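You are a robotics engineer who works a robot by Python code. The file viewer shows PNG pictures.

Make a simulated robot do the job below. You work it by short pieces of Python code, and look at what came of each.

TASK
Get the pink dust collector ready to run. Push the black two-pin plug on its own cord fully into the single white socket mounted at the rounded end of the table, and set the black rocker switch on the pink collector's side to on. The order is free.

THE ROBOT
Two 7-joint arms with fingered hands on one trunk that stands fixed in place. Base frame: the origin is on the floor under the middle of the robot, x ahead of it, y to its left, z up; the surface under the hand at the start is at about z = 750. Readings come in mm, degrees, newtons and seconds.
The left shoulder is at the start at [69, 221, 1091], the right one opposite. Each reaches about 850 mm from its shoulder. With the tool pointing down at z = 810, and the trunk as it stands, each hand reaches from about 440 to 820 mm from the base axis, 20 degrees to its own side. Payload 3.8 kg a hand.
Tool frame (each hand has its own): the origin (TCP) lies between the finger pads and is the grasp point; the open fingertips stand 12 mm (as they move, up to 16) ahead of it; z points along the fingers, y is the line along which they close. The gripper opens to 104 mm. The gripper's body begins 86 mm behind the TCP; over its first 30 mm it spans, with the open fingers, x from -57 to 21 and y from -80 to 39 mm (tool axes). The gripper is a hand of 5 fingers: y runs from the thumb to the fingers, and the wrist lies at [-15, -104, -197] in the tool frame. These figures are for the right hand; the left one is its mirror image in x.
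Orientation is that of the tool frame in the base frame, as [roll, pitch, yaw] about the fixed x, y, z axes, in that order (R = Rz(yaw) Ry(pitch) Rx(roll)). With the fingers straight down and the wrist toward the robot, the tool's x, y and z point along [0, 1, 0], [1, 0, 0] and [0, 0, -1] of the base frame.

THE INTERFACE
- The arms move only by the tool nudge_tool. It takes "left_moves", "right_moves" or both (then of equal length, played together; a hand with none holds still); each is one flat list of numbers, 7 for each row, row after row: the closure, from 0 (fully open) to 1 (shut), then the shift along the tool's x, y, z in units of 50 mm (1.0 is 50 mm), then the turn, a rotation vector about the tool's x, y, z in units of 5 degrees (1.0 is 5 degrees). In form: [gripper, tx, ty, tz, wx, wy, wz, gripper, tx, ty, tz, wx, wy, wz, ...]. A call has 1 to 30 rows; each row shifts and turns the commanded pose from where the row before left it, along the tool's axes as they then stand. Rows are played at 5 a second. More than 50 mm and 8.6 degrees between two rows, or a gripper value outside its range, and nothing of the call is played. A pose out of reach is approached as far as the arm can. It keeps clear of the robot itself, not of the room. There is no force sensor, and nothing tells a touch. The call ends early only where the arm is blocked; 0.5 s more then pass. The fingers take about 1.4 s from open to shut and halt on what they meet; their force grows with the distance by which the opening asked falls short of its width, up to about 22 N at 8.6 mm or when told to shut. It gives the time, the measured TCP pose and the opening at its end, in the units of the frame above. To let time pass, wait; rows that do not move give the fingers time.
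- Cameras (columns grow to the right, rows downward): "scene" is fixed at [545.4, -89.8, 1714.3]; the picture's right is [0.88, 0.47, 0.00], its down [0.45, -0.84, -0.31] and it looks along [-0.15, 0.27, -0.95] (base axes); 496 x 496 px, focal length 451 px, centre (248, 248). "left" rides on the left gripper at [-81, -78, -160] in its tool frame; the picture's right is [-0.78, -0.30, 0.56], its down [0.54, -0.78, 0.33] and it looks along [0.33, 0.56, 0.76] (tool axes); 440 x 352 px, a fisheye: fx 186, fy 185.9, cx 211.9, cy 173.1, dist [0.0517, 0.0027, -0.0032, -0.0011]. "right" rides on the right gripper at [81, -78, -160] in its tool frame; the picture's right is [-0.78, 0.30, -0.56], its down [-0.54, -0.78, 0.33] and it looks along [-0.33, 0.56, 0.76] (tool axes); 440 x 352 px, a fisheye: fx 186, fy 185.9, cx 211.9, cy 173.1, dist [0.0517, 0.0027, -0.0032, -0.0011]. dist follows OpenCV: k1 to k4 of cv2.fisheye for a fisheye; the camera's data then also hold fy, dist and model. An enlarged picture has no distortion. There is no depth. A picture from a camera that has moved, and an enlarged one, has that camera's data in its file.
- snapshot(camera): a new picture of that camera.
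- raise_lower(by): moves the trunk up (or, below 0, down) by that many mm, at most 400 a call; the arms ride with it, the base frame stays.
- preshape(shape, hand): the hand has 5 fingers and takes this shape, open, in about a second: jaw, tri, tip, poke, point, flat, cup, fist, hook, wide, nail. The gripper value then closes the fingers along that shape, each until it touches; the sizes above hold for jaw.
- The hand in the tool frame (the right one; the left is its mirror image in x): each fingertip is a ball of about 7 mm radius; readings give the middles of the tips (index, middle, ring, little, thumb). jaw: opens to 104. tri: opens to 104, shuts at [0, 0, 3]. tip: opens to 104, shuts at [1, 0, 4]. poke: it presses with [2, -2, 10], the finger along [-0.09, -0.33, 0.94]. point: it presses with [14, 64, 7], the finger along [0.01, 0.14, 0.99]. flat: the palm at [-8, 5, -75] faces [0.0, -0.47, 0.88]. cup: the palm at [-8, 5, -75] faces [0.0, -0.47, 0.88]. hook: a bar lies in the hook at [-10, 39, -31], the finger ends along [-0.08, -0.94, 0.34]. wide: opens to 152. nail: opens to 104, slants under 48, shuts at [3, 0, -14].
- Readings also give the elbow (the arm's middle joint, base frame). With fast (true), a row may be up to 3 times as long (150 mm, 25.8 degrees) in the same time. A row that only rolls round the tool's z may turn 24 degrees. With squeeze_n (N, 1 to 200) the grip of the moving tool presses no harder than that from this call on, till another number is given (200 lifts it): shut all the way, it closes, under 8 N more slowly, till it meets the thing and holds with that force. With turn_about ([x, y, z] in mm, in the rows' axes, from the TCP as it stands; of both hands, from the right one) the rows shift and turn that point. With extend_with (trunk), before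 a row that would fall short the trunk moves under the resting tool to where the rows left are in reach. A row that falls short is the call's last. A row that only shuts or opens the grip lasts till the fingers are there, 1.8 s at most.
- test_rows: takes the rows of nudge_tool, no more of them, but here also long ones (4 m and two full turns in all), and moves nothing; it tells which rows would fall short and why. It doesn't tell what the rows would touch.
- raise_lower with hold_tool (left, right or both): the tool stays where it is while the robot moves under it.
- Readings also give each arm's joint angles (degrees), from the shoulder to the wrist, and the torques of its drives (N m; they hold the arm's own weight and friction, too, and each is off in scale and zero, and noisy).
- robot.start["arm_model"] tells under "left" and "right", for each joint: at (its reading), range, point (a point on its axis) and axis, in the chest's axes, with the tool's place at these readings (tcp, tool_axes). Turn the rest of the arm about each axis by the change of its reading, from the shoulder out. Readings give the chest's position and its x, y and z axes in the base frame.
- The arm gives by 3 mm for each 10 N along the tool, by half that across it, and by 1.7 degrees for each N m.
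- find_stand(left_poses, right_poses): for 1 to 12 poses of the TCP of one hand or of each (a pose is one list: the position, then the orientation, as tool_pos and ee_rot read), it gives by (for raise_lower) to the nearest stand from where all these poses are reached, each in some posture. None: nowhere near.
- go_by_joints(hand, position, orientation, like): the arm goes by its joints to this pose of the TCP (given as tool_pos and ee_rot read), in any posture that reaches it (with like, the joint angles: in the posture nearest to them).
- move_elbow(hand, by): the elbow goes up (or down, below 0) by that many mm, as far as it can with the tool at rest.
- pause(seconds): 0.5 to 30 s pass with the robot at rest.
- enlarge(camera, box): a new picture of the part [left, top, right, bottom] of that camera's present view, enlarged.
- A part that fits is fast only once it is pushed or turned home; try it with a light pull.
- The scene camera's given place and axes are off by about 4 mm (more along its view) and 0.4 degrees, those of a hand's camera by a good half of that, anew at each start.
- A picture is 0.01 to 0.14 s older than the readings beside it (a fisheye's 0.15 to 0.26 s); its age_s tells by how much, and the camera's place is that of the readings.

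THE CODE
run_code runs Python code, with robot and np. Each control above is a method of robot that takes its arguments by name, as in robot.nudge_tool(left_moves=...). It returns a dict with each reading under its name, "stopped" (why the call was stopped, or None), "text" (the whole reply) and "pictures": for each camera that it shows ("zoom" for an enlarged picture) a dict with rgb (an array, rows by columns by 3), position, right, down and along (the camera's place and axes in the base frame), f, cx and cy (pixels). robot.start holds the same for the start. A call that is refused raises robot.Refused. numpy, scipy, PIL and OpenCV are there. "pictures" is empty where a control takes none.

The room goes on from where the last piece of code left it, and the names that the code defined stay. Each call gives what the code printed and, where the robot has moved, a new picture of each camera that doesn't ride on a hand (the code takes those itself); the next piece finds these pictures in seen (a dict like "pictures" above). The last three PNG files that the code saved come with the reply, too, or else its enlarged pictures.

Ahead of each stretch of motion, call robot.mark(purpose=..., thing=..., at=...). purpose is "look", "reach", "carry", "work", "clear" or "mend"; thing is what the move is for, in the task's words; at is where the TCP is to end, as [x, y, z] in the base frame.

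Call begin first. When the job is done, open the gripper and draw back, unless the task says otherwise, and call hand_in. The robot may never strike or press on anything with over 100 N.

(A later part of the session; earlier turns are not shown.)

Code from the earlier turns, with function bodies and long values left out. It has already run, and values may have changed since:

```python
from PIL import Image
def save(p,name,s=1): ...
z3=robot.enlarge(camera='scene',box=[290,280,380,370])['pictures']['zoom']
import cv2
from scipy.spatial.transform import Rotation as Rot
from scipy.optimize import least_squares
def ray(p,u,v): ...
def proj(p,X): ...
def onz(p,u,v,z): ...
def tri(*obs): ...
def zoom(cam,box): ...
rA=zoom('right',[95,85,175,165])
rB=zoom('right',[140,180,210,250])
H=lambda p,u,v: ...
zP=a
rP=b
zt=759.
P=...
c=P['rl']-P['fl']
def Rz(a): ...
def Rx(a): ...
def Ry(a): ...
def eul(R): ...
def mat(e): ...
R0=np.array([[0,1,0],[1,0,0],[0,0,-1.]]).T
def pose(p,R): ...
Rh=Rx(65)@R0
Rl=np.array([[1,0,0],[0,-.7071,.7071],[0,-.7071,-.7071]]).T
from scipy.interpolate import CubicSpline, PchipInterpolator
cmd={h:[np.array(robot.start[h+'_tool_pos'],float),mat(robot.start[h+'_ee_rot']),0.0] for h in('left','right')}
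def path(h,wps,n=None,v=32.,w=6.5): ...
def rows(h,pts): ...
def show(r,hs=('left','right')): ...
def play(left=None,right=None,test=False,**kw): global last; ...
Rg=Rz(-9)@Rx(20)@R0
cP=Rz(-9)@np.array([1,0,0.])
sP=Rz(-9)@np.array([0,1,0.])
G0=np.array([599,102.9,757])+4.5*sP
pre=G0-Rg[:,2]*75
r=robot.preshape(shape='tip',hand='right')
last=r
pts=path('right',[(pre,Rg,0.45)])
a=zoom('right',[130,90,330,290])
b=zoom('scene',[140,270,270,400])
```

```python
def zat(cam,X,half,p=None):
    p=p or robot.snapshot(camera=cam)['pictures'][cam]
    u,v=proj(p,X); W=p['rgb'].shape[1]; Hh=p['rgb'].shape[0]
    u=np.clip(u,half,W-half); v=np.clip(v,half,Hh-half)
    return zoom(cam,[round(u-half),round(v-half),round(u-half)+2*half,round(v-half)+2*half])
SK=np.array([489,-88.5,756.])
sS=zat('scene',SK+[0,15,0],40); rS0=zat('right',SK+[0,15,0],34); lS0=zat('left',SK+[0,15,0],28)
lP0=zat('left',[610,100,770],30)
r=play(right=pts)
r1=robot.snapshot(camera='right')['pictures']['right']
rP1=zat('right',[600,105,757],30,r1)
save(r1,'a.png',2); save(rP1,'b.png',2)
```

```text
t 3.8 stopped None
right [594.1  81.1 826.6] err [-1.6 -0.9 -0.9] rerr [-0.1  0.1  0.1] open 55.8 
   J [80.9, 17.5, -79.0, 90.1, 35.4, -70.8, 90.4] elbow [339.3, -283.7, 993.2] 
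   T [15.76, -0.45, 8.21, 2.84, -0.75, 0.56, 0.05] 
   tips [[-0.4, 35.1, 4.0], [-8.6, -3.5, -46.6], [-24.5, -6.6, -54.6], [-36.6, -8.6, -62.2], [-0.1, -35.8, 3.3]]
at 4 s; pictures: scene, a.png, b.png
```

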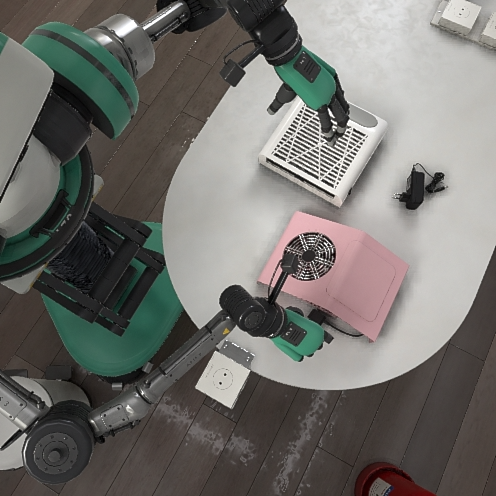

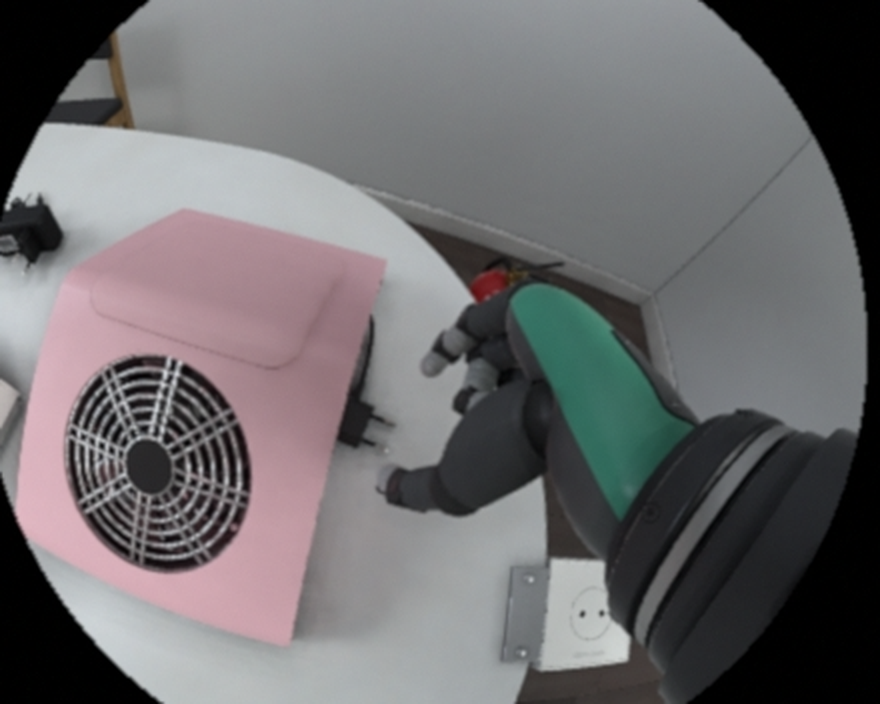

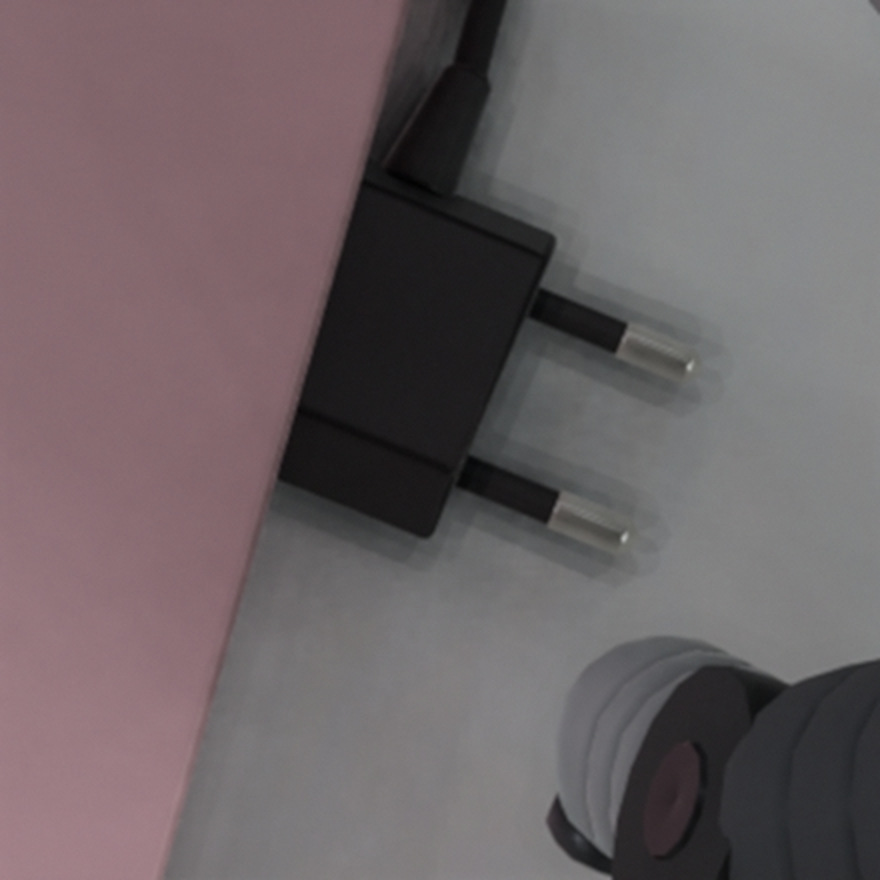

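```python
rS1=zat('right',SK+[0,15,0],34,r1)
def grid(ps,name,s=2,cols=2):
    ims=[Image.fromarray(p['rgb'] if isinstance(p,dict) else p) for p in ps]
    ims=[i.resize((i.width*s,i.height*s),Image.LANCZOS) for i in ims]
    W=max(i.width for i in ims);Hh=max(i.height for i in ims)
    o=Image.new('RGB',(W*cols,Hh*((len(ims)+cols-1)//cols)))
    for k,i in enumerate(ims): o.paste(i,((k%cols)*W,(k//cols)*Hh))
    o.save(name)
save(sS,'a.png',2); save(rS1,'b.png',2); save(lS0,'c.png',2)
def blob(p,u,v,rad=12):
    g=p['rgb'].astype(float).mean(2); u0,v0=int(round(u)),int(round(v))
    w=g[v0-rad:v0+rad+1,u0-rad:u0+rad+1]; th=(np.percentile(w,80)+w.min())/2
    m=(w<th).astype(np.uint8); n,lab=cv2.connectedComponents(m); k=lab.flat[np.argmin(w)]
    ys,xs=np.nonzero(lab==k); return float(xs.mean()+u0-rad),float(ys.mean()+v0-rad),len(xs)
for nm,p in dict(sS=sS,rS0=rS0,lS0=lS0,rS1=rS1).items():
    print(nm,[np.round(blob(p,*proj(p,X),rad=14),1) for X in([489,-79,756],[489,-98,756])],[proj(p,X) for X in([489,-79,756],[489,-98,756])])
```

```text
sS [array([230.3, 264.3, 226. ]), array([202., 317., 226.])] [array([237.2, 265.3]), array([209. , 318.1])]
rS0 [array([251.8, 206.5, 132. ]), array([291. , 227.8, 123. ])] [array([245.7, 209.5]), array([284.8, 230.7])]
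lS0 [array([295.7, 378.8,  13. ]), array([314., 369.,  13.])] [array([297.9, 377.8]), array([316.2, 367.9])]
rS1 [array([193.2, 164. ,  90. ]), array([234.5, 170.2,  93. ])] [array([196. , 173.6]), array([237.9, 180. ])]
at 4 s; pictures: a.png, b.png, c.png
```

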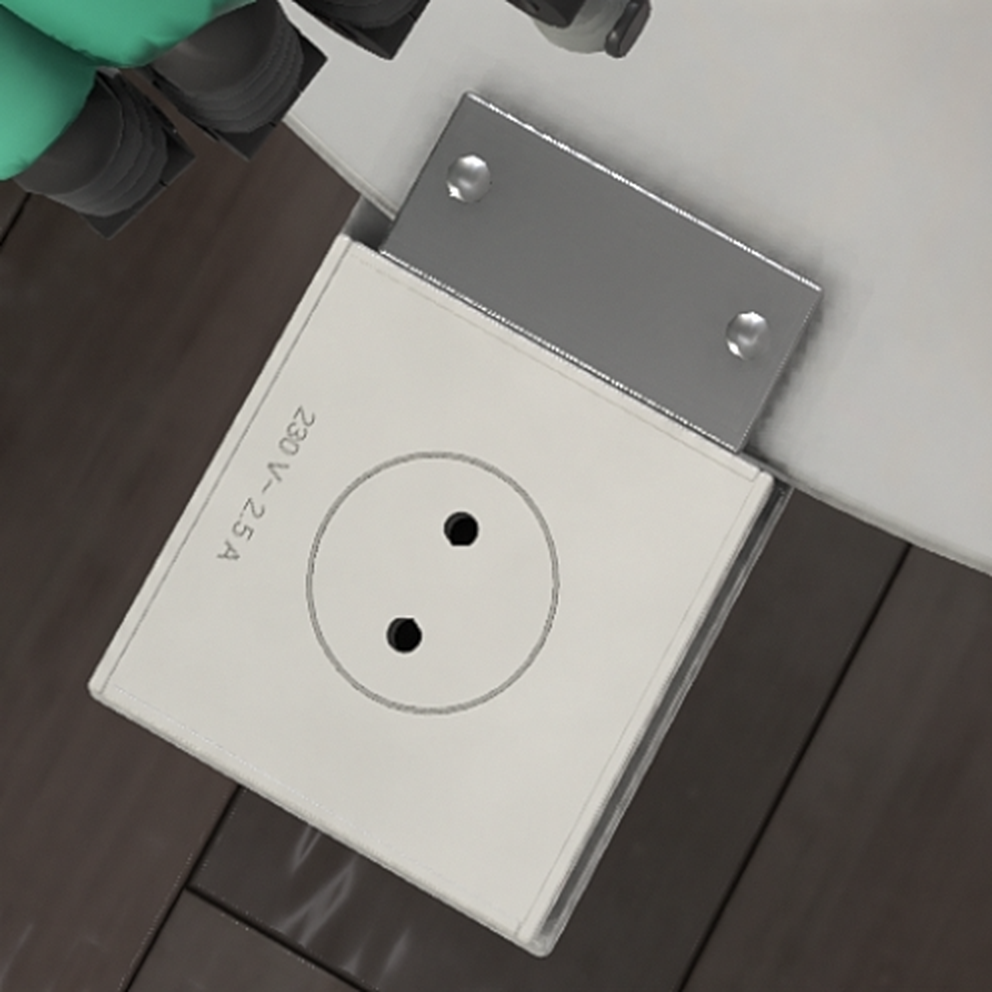

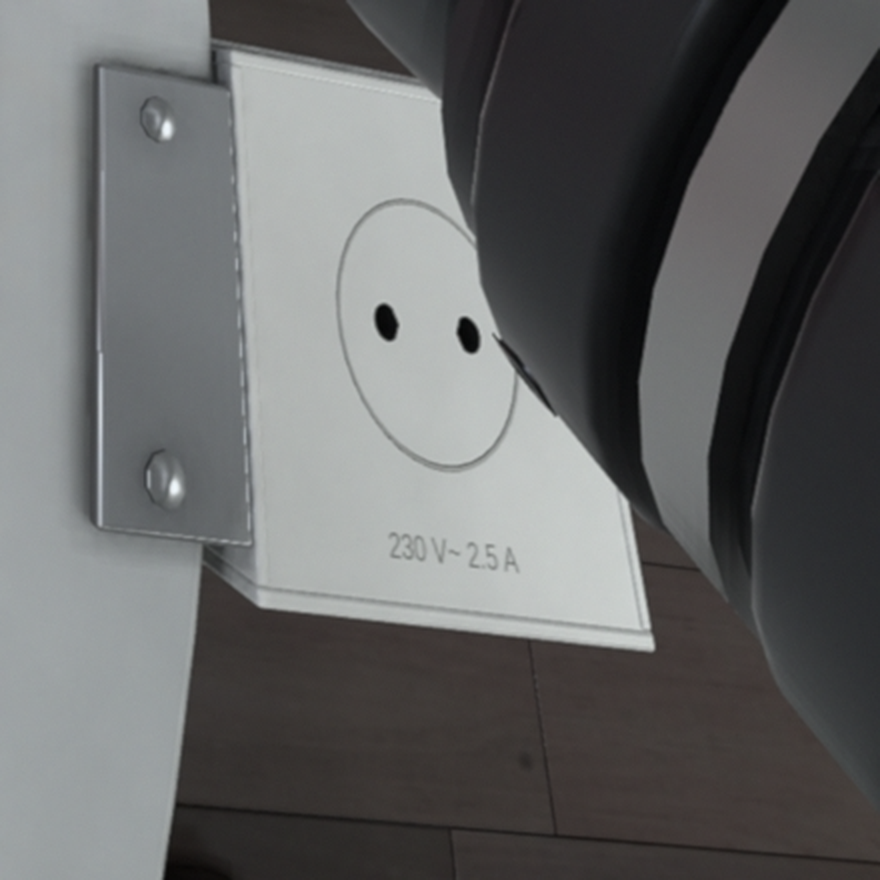

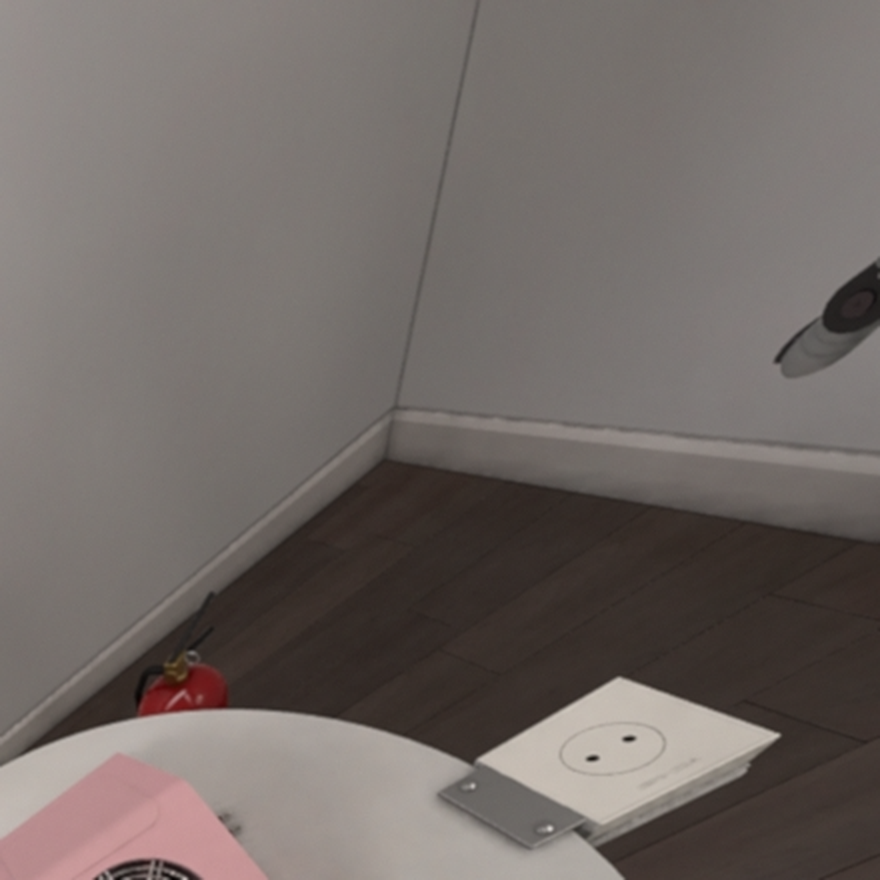

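```python
def blob2(p,u,v,rad=14):
    for _ in range(3): u,v,n=blob(p,u,v,rad)
    return u,v
OBS=[]  # (name, cam, view id, pic, u, v)
def add(name,cam,vid,p,u,v,half=True):
    if half: u,v=(u+.5)/2-.5,(v+.5)/2-.5
    OBS.append((name,cam,vid,p,u,v))
for cam,vid,p in [('scene','s',sS),('right','r0',rS0),('left','l0',lS0),('right','r1',rS1)]:
    for nm,X in(('h1',[489,-79,756]),('h2',[489,-98,756])):
        add(nm,cam,vid,p,*blob2(p,*proj(p,X),rad=14 if cam!='left' else 7),half=False)
add('sc1','scene','s',sS,748,335); add('sc2','scene','s',sS,468,178); add('pc1','scene','s',sS,821,288); add('pc2','scene','s',sS,469,92)
add('sc1','right','r1',rS1,157,119); add('sc2','right','r1',rS1,165,479); add('pc1','right','r1',rS1,99,65); add('pc2','right','r1',rS1,99,527)
add('sc1','right','r0',rB,366,196); add('sc2','right','r0',rB,243,432); add('pc1','right','r0',rB,329,136); add('pc2','right','r0',rB,165,438)
add('sc1','left','l0',lS0,469,787); add('sc2','left','l0',lS0,545,828); add('pc1','left','l0',lS0,439,794); add('pc2','left','l0',lS0,531,846)
add('k1','scene','s',z3,467,340,False); add('k1','right','r0',rA,716,270); add('k1','left','l0',lS0,120,753)
for nm,a,b,c in [('j1',(240,495),(516,598),(554,509)),('j2',(386,605),(610,516),(622,341)),('t1',(197,558),(569,640),(630,542)),('t2',(339,668),(661,556),(695,370)),('fl',(240,379),(416,575),(431,538)),('fr',(498,568),(585,430),(556,238)),('se',(680,530),(565,291),(473,70))]:
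    add(nm,'scene','s',zP,*a); add(nm,'right','r0',rP,*b); add(nm,'right','r1',rP1,*c)
CE={c:np.zeros(6) for c in('scene','left','right')}
def corr(p,e,d=None):
    M=np.array([p['right'],p['down'],p['along']],float).T
    q=dict(p); e=np.array(e,float)
    if d is not None: e=e+d
    q['position']=np.array(p['position'])+M@e[:3]
    M2=M@Rot.from_rotvec(np.radians(e[3:])).as_matrix()
    q['right'],q['down'],q['along']=M2.T
    return q
def BA(extra=None,verbose=True):
    names=sorted({o[0] for o in OBS}); vids=sorted({o[2] for o in OBS if o[1]!='scene'}); cams=['scene','left','right']
    X0=[tri(*[(o[3],o[4],o[5]) for o in OBS if o[0]==n])[0] for n in names]
    x0=np.concatenate([np.zeros(18),np.zeros(6*len(vids)),np.ravel(X0)])
    def un(x):
        return {c:x[6*i:6*i+6] for i,c in enumerate(cams)},{v:x[18+6*i:24+6*i] for i,v in enumerate(vids)},dict(zip(names,x[18+6*len(vids):].reshape(-1,3)))
    def f(x):
        E,V,X=un(x); r=[]; 
        for n,c,v,p,u,w in OBS:
            r+=list((proj(corr(p,E[c],V.get(v)),X[n])-[u,w])/(0.5 if n in('h1','h2') else 1.0))
        r+=list(E['scene']/[3,3,5,.3,.3,.3])
        for c in('left','right'): r+=list(E[c]/[1.6,1.6,2.5,.17,.17,.17])
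        for v in vids: r+=list(V[v]/[.3,.3,.3,.06,.06,.06])
        r+=[(X['h1'][2]-X['h2'][2])/.1,(X['pc1'][2]-X['pc2'][2])/.2,(np.linalg.norm(X['h1']-X['h2'])-19)/.1]
        if extra: r+=extra(E,V,X)
        return np.array(r)
    s=least_squares(f,x0,loss='soft_l1'); E,V,X=un(s.x)
    cov=np.linalg.inv(s.jac.T@s.jac); sd=un(np.sqrt(np.diag(cov)))
    if verbose:
        print('cost',s.cost,len(s.fun))
        with np.printoptions(precision=2):
            for c in cams: print(c,E[c],'+-',sd[0][c])
            for v in vids: print(v,V[v])
        for n in names: print(n,X[n],'+-',sd[2][n])
        print('big',[(o[0],o[2],np.round(s.fun[2*i:2*i+2],1)) for i,o in enumerate(OBS) if np.abs(s.fun[2*i:2*i+2]).max()>1.8])
    CE.update(E); return E,V,X
E,V,X=BA()
# fingertips seen by right cam
rF=zoom('right',[170,160,270,260])
im=cv2.resize(rF['rgb'],None,fx=2,fy=2,interpolation=cv2.INTER_CUBIC)
def tipsw(r,h): return np.array(r[h+'_tool_pos'])+np.array(r[h+'_fingertips'])@mat(r[h+'_ee_rot']).T
def drawball(im,p,Xc,rad,col,s=2):
    d=Xc-p['position']; d/=np.linalg.norm(d); a=np.cross(d,[0,0,1.]);a/=np.linalg.norm(a);b=np.cross(d,a)
    pts=np.array([(proj(p,Xc+rad*(np.cos(t)*a+np.sin(t)*b))+.5)*s-.5 for t in np.linspace(0,2*np.pi,40)])
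    cv2.polylines(im,[np.round(pts*8).astype(np.int32)],True,col,1,cv2.LINE_AA,3)
for T in tipsw(last,'right')[[0,4]]:
    drawball(im,rF,T,7,(255,0,0)); drawball(im,corr(rF,E['right']),T,7,(0,255,0))
Image.fromarray(im).save('a.png')
```

```text
cost 11.114010165320373 135
scene [ 0.63  0.19 -5.6  -0.14  0.09 -0.32] +- [2.71 2.67 2.52 0.18 0.17 0.18]
left [-0.5  -0.18 -0.73  0.05 -0.02 -0.  ] +- [1.52 1.38 2.06 0.16 0.15 0.14]
right [-0.6   0.08  0.41 -0.17 -0.06  0.01] +- [1.37 1.31 1.98 0.15 0.14 0.14]
l0 [-0.02 -0.01 -0.01  0.01 -0.   -0.  ]
r0 [-0.07 -0.02  0.08  0.   -0.02  0.05]
r1 [ 0.05  0.03 -0.07 -0.02  0.01 -0.05]
fl [587.3 105.5 754.6] +- [1.8 1.5 2.8]
fr [620.7 100.4 754.7] +- [1.8 1.5 2.8]
h1 [491.4 -82.  750.2] +- [1.7 1.7 2.4]
h2 [ 491.4 -101.1  750.2] +- [1.7 1.7 2.4]
j1 [592.9  94.3 754.1] +- [1.8 1.5 2.8]
j2 [611.8  91.3 753.8] +- [1.8 1.5 2.8]
k1 [729.4 120.  787.1] +- [2.1 1.5 3. ]
pc1 [525.9 -18.6 750.2] +- [1.7 1.6 2.4]
pc2 [457.  -18.6 750.2] +- [1.7 1.7 2.4]
sc1 [518.5 -31.4 750.7] +- [1.7 1.7 2.5]
sc2 [464.3 -31.3 751. ] +- [1.7 1.7 2.4]
se [635.9 113.1 757.3] +- [1.9 1.5 2.8]
t1 [591.7  86.1 753.9] +- [1.8 1.5 2.7]
t2 [610.4  83.  754.2] +- [1.8 1.5 2.7]
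big []
at 4 s; pictures: a.png
```

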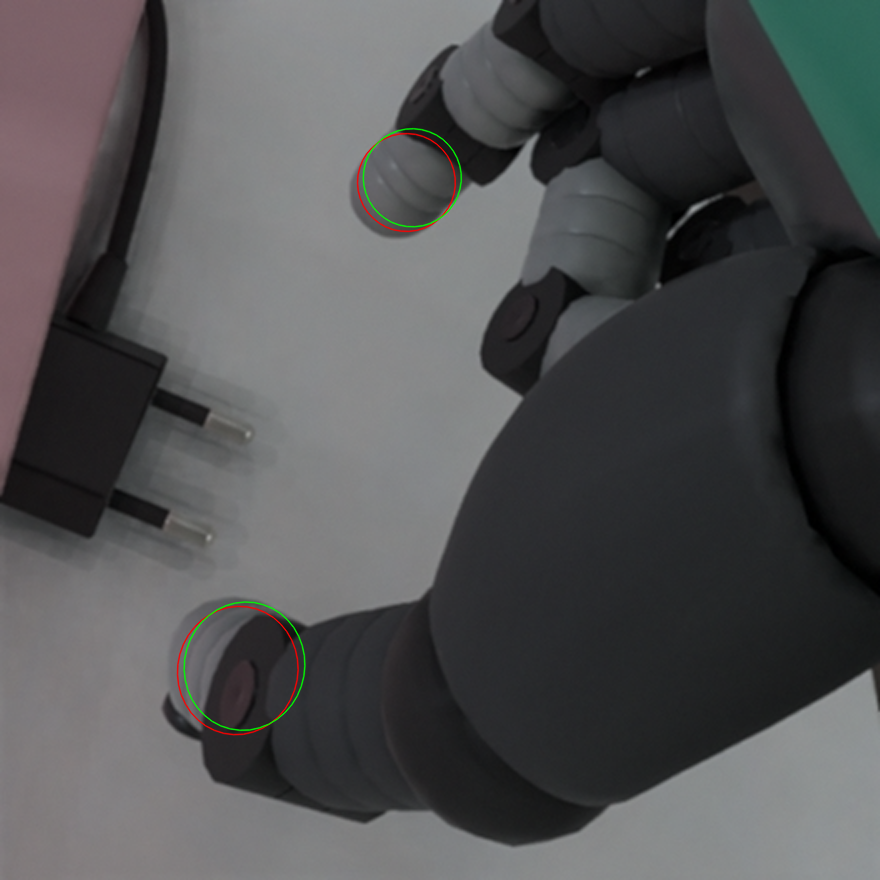

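```python
Tw=tipsw(last,'right')
FT=[('right',rF,Tw[0],(400,187)),('right',rF,Tw[4],(233,662))]
def extra(E,V,X):
    r=[((X['fl'][2]+X['fr'][2])/2-757)/2.0]
    for c,p,T,uv in FT: r+=list((proj(corr(p,E[c]),T)-(np.array(uv)+.5)/2+.5)/4.0)
    return r
E,V,X=BA(extra)
fc=(X['fl']+X['fr'])/2; cv=X['fr']-X['fl']; yaw=np.degrees(np.arctan2(cv[1],cv[0])); print(fc,yaw,np.linalg.norm(cv))
Rg=Rz(-10)@Rx(20)@R0
ball=fc+4.8*sP; ball[2]=757.5
G0=ball-Rg@np.array([0,-0.3,3.7]); print('G0',G0)
robot.mark(purpose='reach',thing='black two-pin plug',at=[float(x) for x in G0])
pts=path('right',[(G0-Rg[:,2]*7+[1.2,0.7,0.7],Rg,0.52)],n=7)
r=play(right=pts)
r2=robot.snapshot(camera='right')['pictures']['right']
rP2=zat('right',fc,32,r2)
save(rP2,'a.png',2)
print(tipsw(last,'right')[[0,4]])
```

```text
cost 12.277158935014686 140
scene [ 0.56  0.25 -6.23 -0.15  0.07 -0.32] +- [2.67 2.67 2.39 0.17 0.16 0.18]
left [-0.45 -0.61 -1.53  0.09  0.01 -0.03] +- [1.48 1.4  2.02 0.17 0.15 0.14]
right [ 0.38 -0.42 -0.45 -0.2  -0.01  0.  ] +- [0.78 0.91 1.41 0.15 0.12 0.14]
l0 [-0.02 -0.02 -0.02  0.01  0.   -0.  ]
r0 [-0.07 -0.    0.1  -0.01 -0.01  0.05]
r1 [ 0.03  0.01 -0.1  -0.01  0.01 -0.05]
fl [587.1 104.6 756.5] +- [1.  0.9 1.7]
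fr [620.4  99.6 756.6] +- [1.1 0.9 1.7]
h1 [491.4 -82.6 751.9] +- [1.1 1.  1.7]
h2 [ 491.3 -101.7  752. ] +- [1.1 1.1 1.7]
j1 [592.7  93.5 756. ] +- [1.1 0.9 1.8]
j2 [611.6  90.5 755.6] +- [1.1 0.9 1.8]
k1 [729.  119.2 788.9] +- [1.4 1.  2. ]
pc1 [525.8 -19.2 751.8] +- [1.1 1.  1.7]
pc2 [457.  -19.3 751.8] +- [1.1 1.  1.7]
sc1 [518.4 -32.  752.4] +- [1.1 1.  1.7]
sc2 [464.3 -31.9 752.6] +- [1.1 1.  1.7]
se [635.6 112.2 759.1] +- [1.1 0.9 1.8]
t1 [591.5  85.3 755.8] +- [1.1 0.9 1.7]
t2 [610.2  82.2 756. ] +- [1.1 0.9 1.7]
big []
[603.8 102.1 756.5] -8.636157921378526 33.6276243244222
G0 [604.6 105.6 761. ]
t 5.7 stopped None
right [603.2 104.3 767.5] err [-2.2  0.4 -0.8] rerr [0.1 0.2 0.1] open 50.5 
   J [77.1, 11.4, -82.5, 79.8, 30.5, -64.7, 92.7] elbow [335.3, -250.3, 973.3] 
   T [16.38, -0.64, 7.43, 3.4, -0.68, 0.37, 0.08] 
   tips [[-0.5, 32.2, 4.2], [-8.6, -3.5, -46.6], [-24.5, -6.6, -54.6], [-36.6, -8.6, -62.2], [0.1, -32.9, 2.9]]
[[635.1  99.7 763.3]
 [571.  111.  764.9]]
at 6 s; pictures: scene, a.png
```

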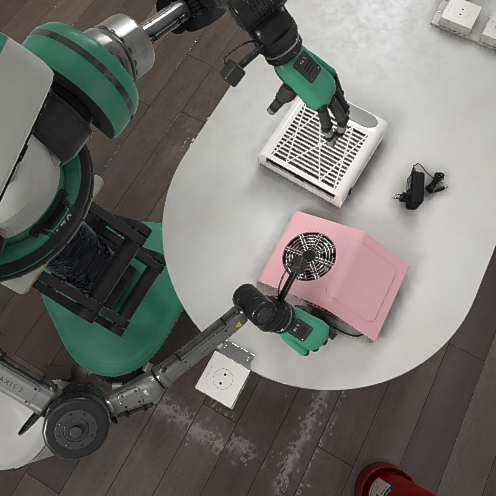

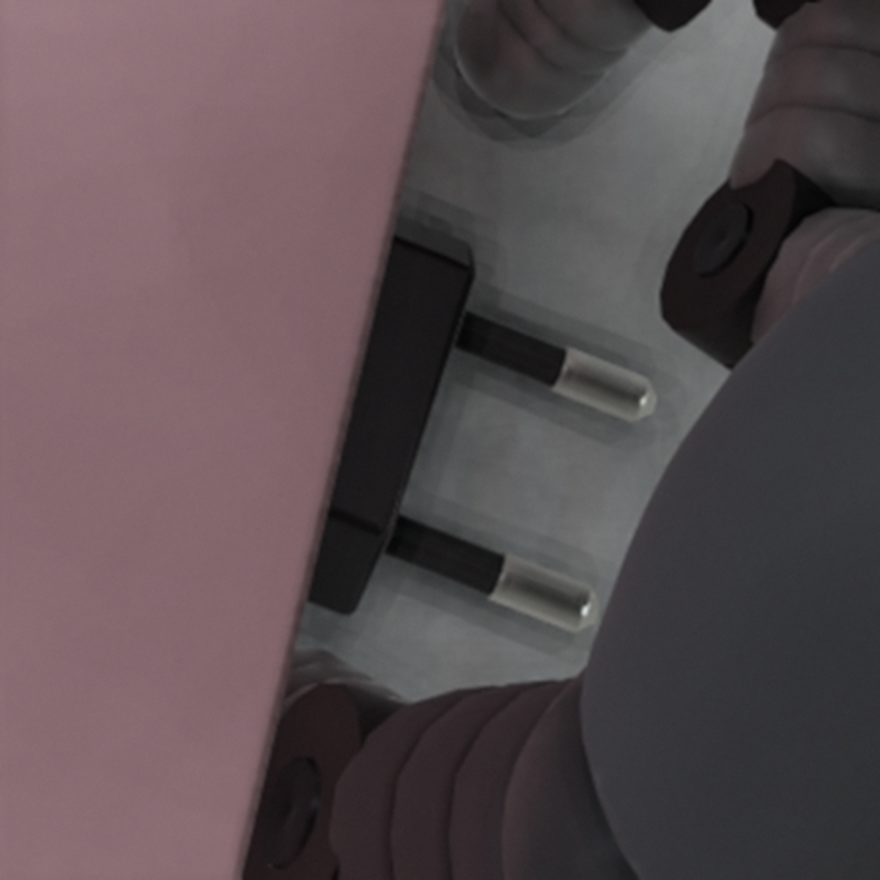

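```python
for nm,c in [('j1',(497,577)),('j2',(561,368)),('t1',(594,615)),('t2',(656,405)),('fl',(350,614)),('fr',(474,256))]:
    add(nm,'right','r2',rP2,*c)
E,V,X=BA(extra)
fc=(X['fl']+X['fr'])/2
for T in tipsw(last,'right')[[0,4]]: print('c,s,h',(T-fc)@cP,(T-fc)@sP,(T-fc)[2])
```

```text
cost 22.89445814716155 158
scene [ 0.48  0.09 -6.56 -0.1   0.05 -0.32] +- [2.64 2.62 2.4  0.17 0.16 0.19]
left [-0.45 -0.3  -1.67  0.06  0.01 -0.02] +- [1.5  1.32 2.07 0.16 0.15 0.14]
right [ 0.76 -0.89 -0.92 -0.28 -0.14 -0.03] +- [0.84 0.95 1.53 0.16 0.15 0.14]
l0 [-0.02 -0.01 -0.02  0.01  0.   -0.  ]
r0 [-0.09  0.01  0.08 -0.01 -0.02  0.03]
r1 [-0.31  0.22 -0.21 -0.08 -0.04 -0.02]
r2 [ 0.58 -0.27  0.09  0.04  0.04 -0.01]
fl [586.6 105.5 755.7] +- [1.  1.  1.9]
fr [619.7 100.3 756.1] +- [1.1 1.  1.9]
h1 [490.6 -82.1 752.1] +- [1.1 1.1 1.9]
h2 [ 490.6 -101.1  752.2] +- [1.1 1.1 1.9]
j1 [592.   94.2 755.6] +- [1.1 0.9 1.9]
j2 [610.9  91.2 755.6] +- [1.1 1.  1.9]
k1 [728.4 119.9 788.6] +- [1.4 1.1 2.2]
pc1 [525.  -18.6 752.2] +- [1.1 1.  1.8]
pc2 [456.3 -18.7 752.2] +- [1.1 1.1 1.8]
sc1 [517.6 -31.4 752.6] +- [1.1 1.1 1.9]
sc2 [463.6 -31.4 753. ] +- [1.1 1.1 1.9]
se [635.  113.  758.9] +- [1.2 1.  1.9]
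t1 [590.7  85.9 755.9] +- [1.1 0.9 1.8]
t2 [609.4  82.8 756.5] +- [1.1 1.  1.9]
big [('fl', 'r2', array([2.1, 0.1])), ('fr', 'r2', array([ 0.3, -2.5]))]
c,s,h 32.06496258874118 1.819635028161155 7.364101704194923
c,s,h -33.01951485739776 2.9943026464011187 9.004513710275432
at 6 s; pictures: none, as the robot has not moved
```

```python
Rg2=Rg@Rx(-1.2)
tgt=cmd['right'][0]+3.0*sP+0.4*cP+np.array([0,0,-8.0])
r=play(right=path('right',[(tgt,Rg2,0.60)],n=3))
for T in tipsw(last,'right')[[0,4]]: print('c,s,h',(T-fc)@cP,(T-fc)@sP,(T-fc)[2])
r3=robot.snapshot(camera='right')['pictures']['right']
rP3=zat('right',fc,36,r3)
def gam(p,g=0.55): return (255*(p['rgb']/255.)**g).astype(np.uint8)
grid([gam(rP3)],'a.png',2,1)
```

```text
t 6.7 stopped None
right [606.1 106.3 761.6] err [-0.1 -0.5  1.3] rerr [ 0.  0. -0.] open 38.2 
   J [76.5, 10.6, -83.1, 78.9, 28.0, -64.4, 94.1] elbow [334.3, -244.8, 969.0] 
   T [13.48, -1.66, 5.75, 2.14, 0.01, 0.25, -0.11] 
   tips [[-0.3, 25.4, 4.0], [-8.7, -4.3, -48.5], [-25.5, -7.3, -56.2], [-35.6, -8.5, -62.4], [1.2, -24.0, 1.6]]
c,s,h 27.908573667991917 4.257238117970394 2.324962157748814
c,s,h -21.50687149066874 6.062640970396002 4.120595837500787
at 7 s; pictures: scene, a.png
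```

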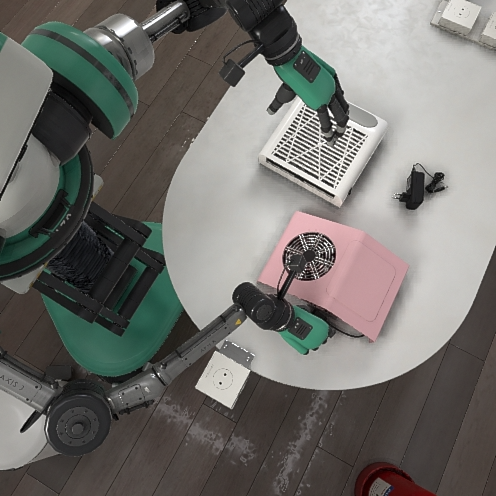

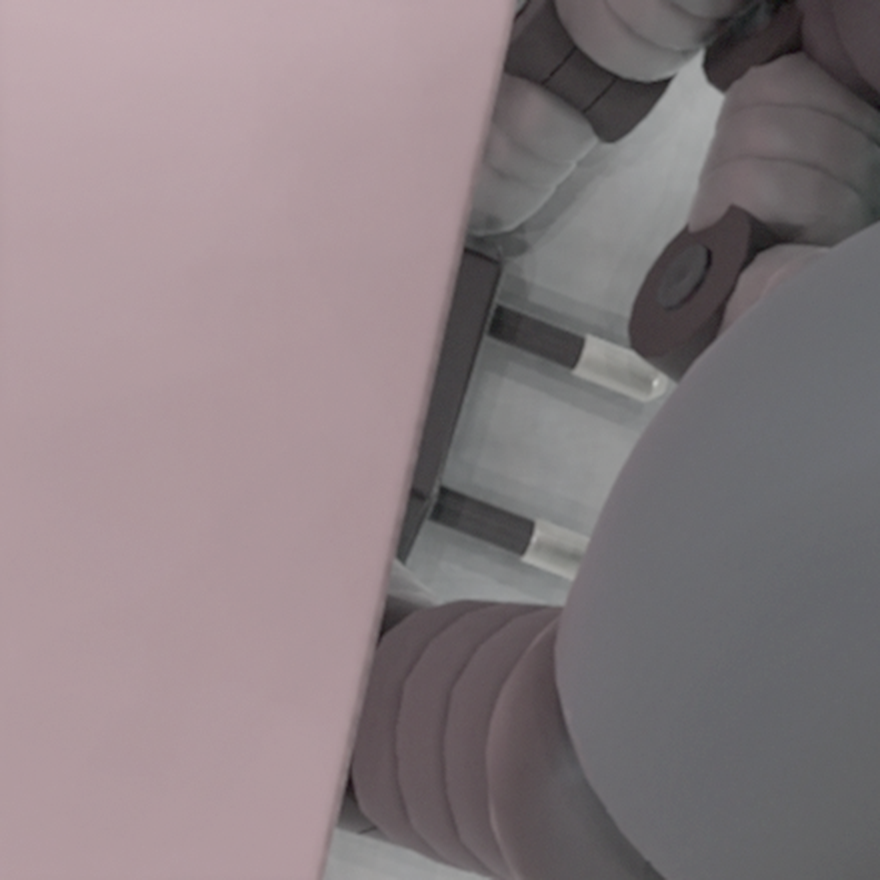

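```python
q=corr(rP3,CE['right'])
im=cv2.resize(gam(rP3),None,fx=2,fy=2,interpolation=cv2.INTER_CUBIC)
for n in('j1','j2','t1','t2','fl','fr'):
    u,v=(proj(q,X[n])+.5)*2-.5; cv2.circle(im,(int(u),int(v)),3,(255,0,0),-1); print(n,u,v)
for T in tipsw(last,'right')[[0,4]]: drawball(im,q,T,7,(0,255,0))
Image.fromarray(im).save('a.png')
rr=robot.snapshot(camera='left'); print(rr['text'])
b=zat('left',fc,24); grid([gam(b,.7)],'b.png',2,1)
c=zat('scene',fc,36); grid([gam(c,.7)],'c.png',2,1)
```

```text
j1 510.1648447861023 558.1786687906383
j2 562.80359495366 370.3552163875945
t1 598.0164238251243 590.9343358924809
t2 648.1035949650473 401.3380550325371
fl 380.6941510573431 593.0584986401972
fr 482.3085027197562 263.76353845963064
taken
at 7 s; pictures: a.png, b.png, c.png
```

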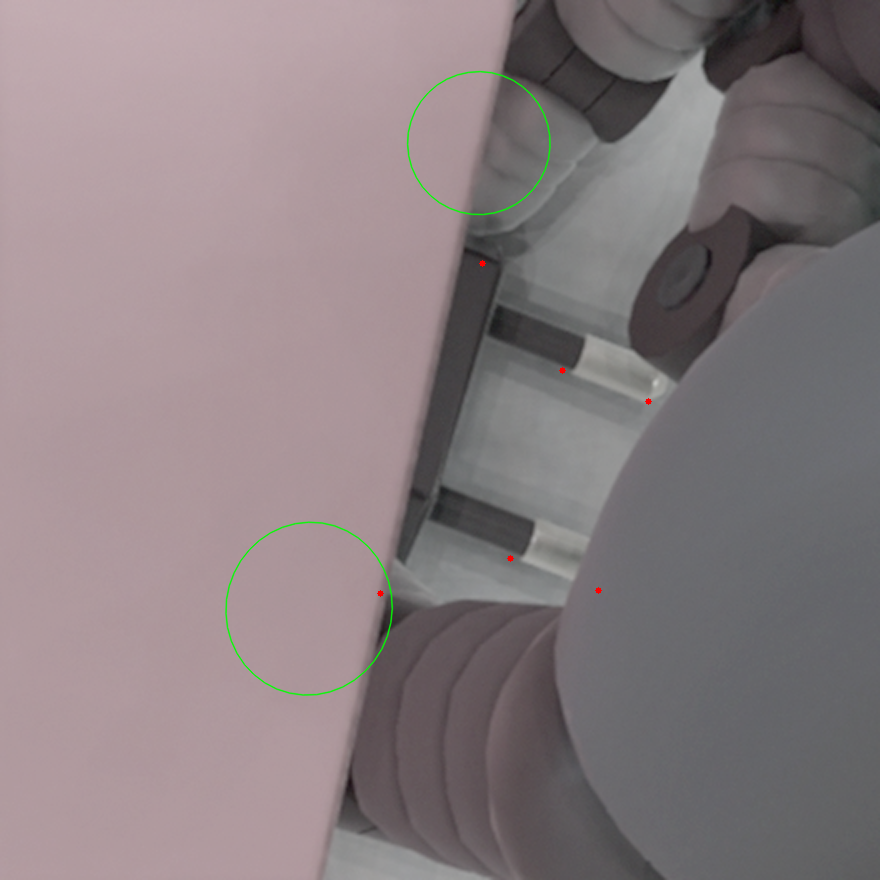

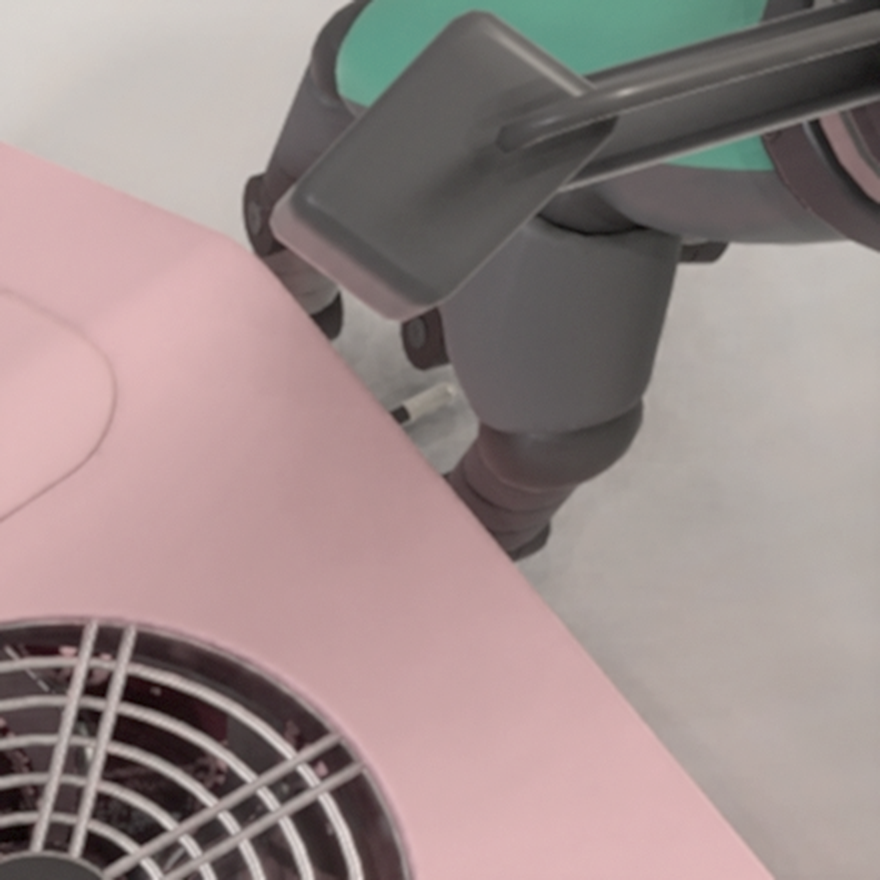

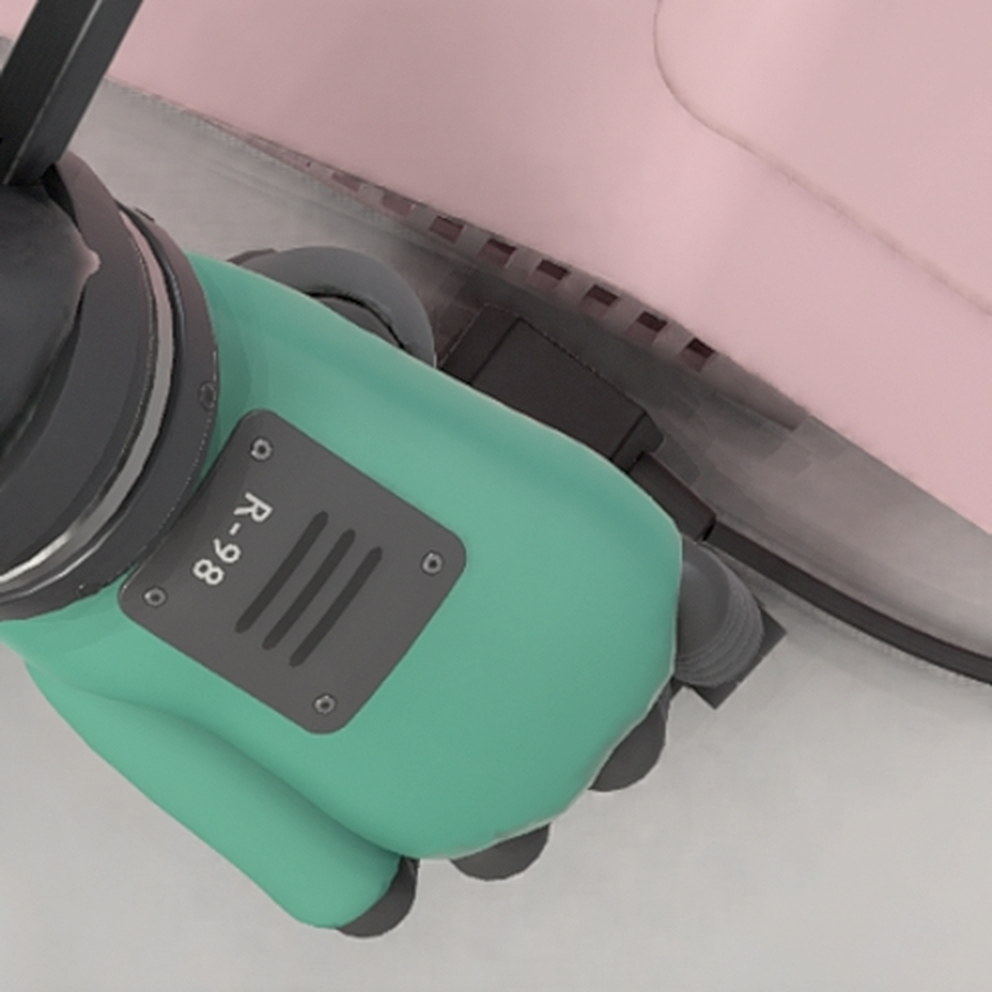

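```python
p,R,g=cmd['right']
r=play(right=[(p,R,1.0)],squeeze_n=12)
print(tipsw(last,'right')[[0,4]])
r4=robot.snapshot(camera='right')['pictures']['right']
rP4=zat('right',fc,36,r4)
grid([gam(rP4)],'a.png',2,1)
```

```text
t 7.8 stopped None
right [604.4 106.4 763.7] err [-1.8 -0.4  3.4] rerr [ 0.   0.1 -0.1] open 28.8 
   J [76.5, 10.6, -83.0, 79.0, 28.1, -64.4, 94.1] elbow [335.8, -247.8, 967.0] 
   T [13.74, -0.33, 5.16, 2.46, -0.39, 0.09, -0.07] 
   tips [[-0.3, 21.8, 4.1], [-8.3, -4.1, -50.4], [-24.6, -7.3, -57.7], [-36.5, -7.7, -63.7], [1.0, -23.1, 3.0]]
[[626.1 103.5 760.1]
 [582.1 112.5 760.8]]
at 8 s; pictures: scene, a.png
```

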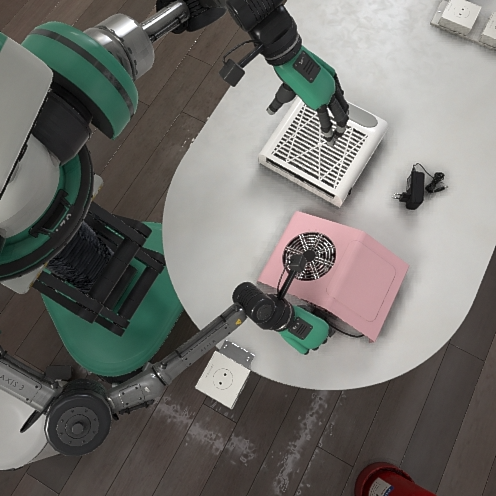

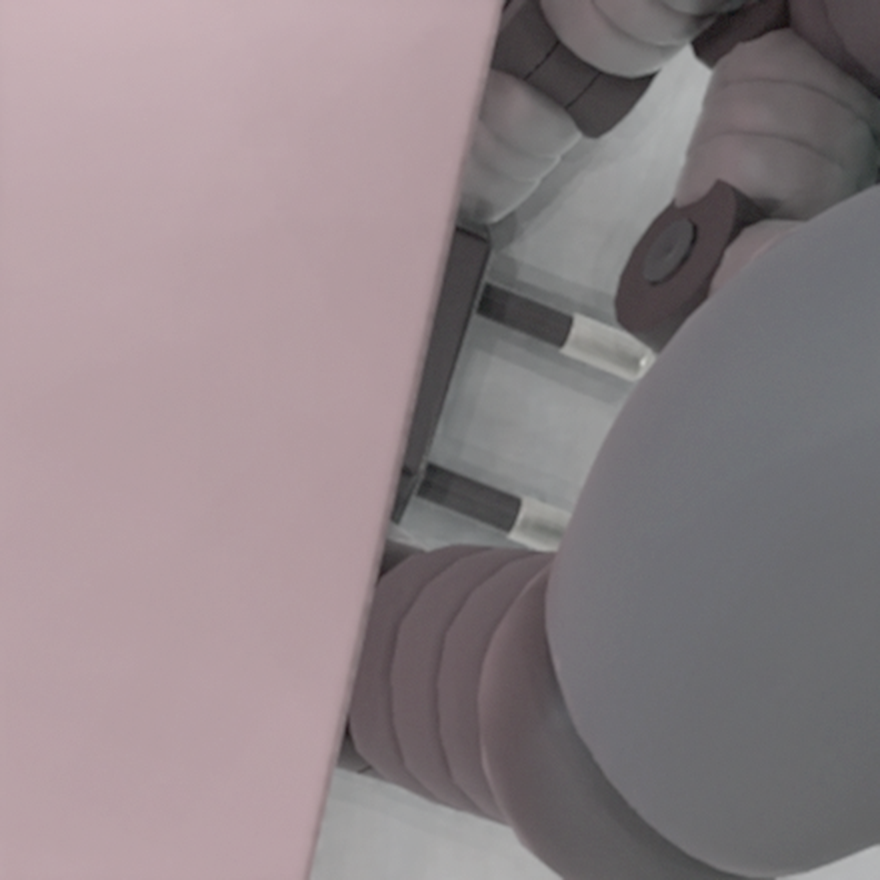

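```python
robot.mark(purpose='carry',thing='black two-pin plug',at=[560,20,880])
p,R,g=cmd['right']
r=play(right=path('right',[(p+[0,-6,10],R,1.0),(p+[-8,-45,30],Rx(6)@R,1.0)],n=7))
r5=robot.snapshot(camera='right')['pictures']['right']
rP5=zat('right',np.array(last['right_tool_pos']),36,r5)
grid([gam(rP5)],'a.png',2,1); save(r5,'b.png',2)
```

```text
t 9.7 stopped None
right [596.9  59.6 791. ] err [-1.3 -2.2  0.7] rerr [-0.  -0.1 -0.3] open 0.0 
   J [75.5, 23.3, -79.9, 92.3, 30.4, -62.0, 95.4] elbow [323.4, -309.2, 971.8] 
   T [15.92, -0.61, 8.22, 3.11, -0.55, 0.49, -0.01] 
   tips [[1.9, 3.9, 4.2], [-8.5, -4.2, -47.0], [-25.2, -7.3, -54.3], [-37.0, -8.5, -61.5], [-0.4, -8.3, 3.6]]
at 10 s; pictures: scene, a.png, b.png
```

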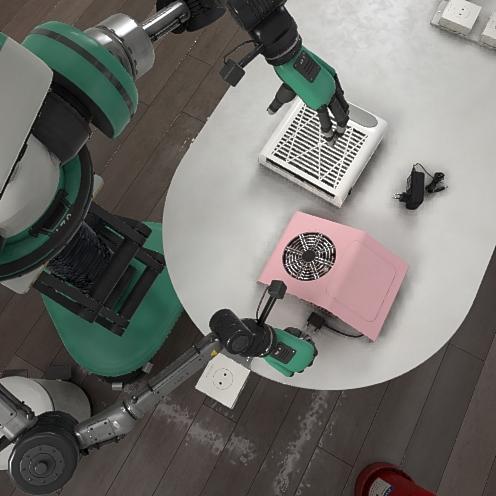

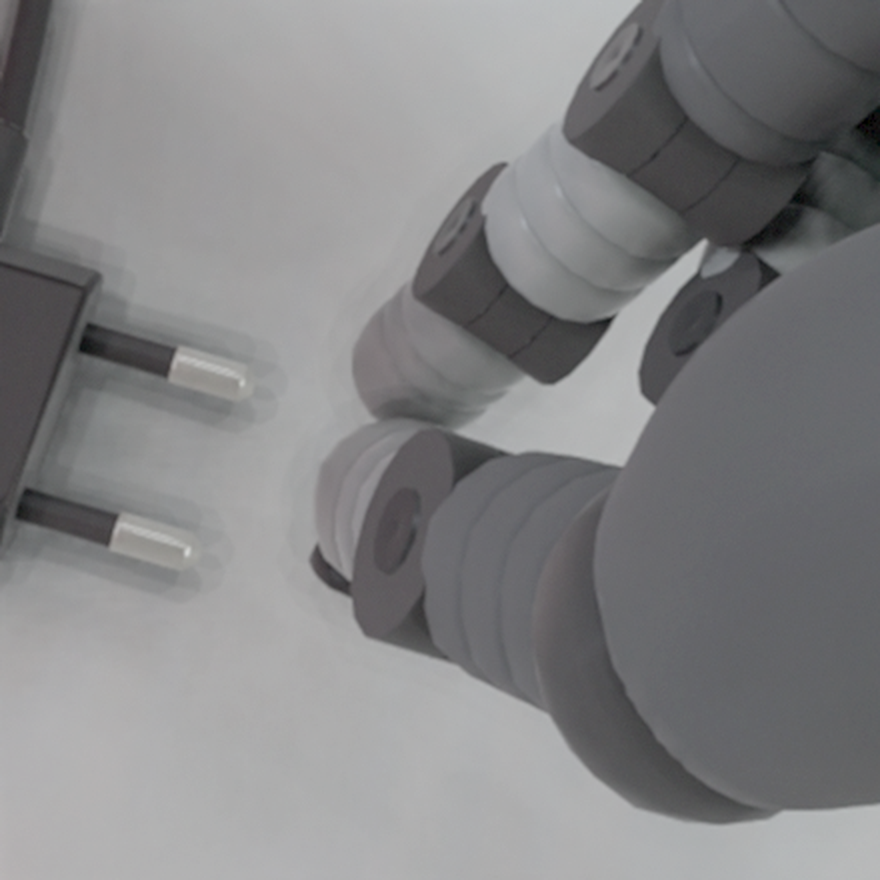

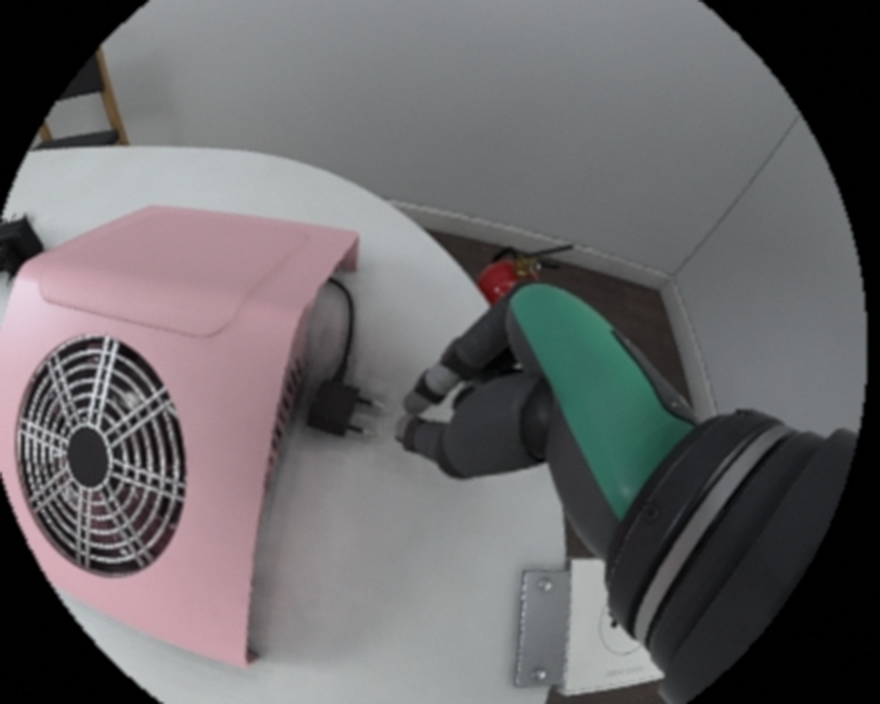

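```python
rP5=zat('right',[603,108,757],30,r5); zP2=zat('scene',[605,105,757],25)
rW=zat('right',[620,130,785],36,r5)
grid([gam(rP5,.7)],'a.png',2,1); grid([gam(zP2,.8)],'b.png',2,1); grid([gam(rW,.7)],'c.png',2,1)
```

```text
at 12 s; pictures: a.png, b.png, c.png
```

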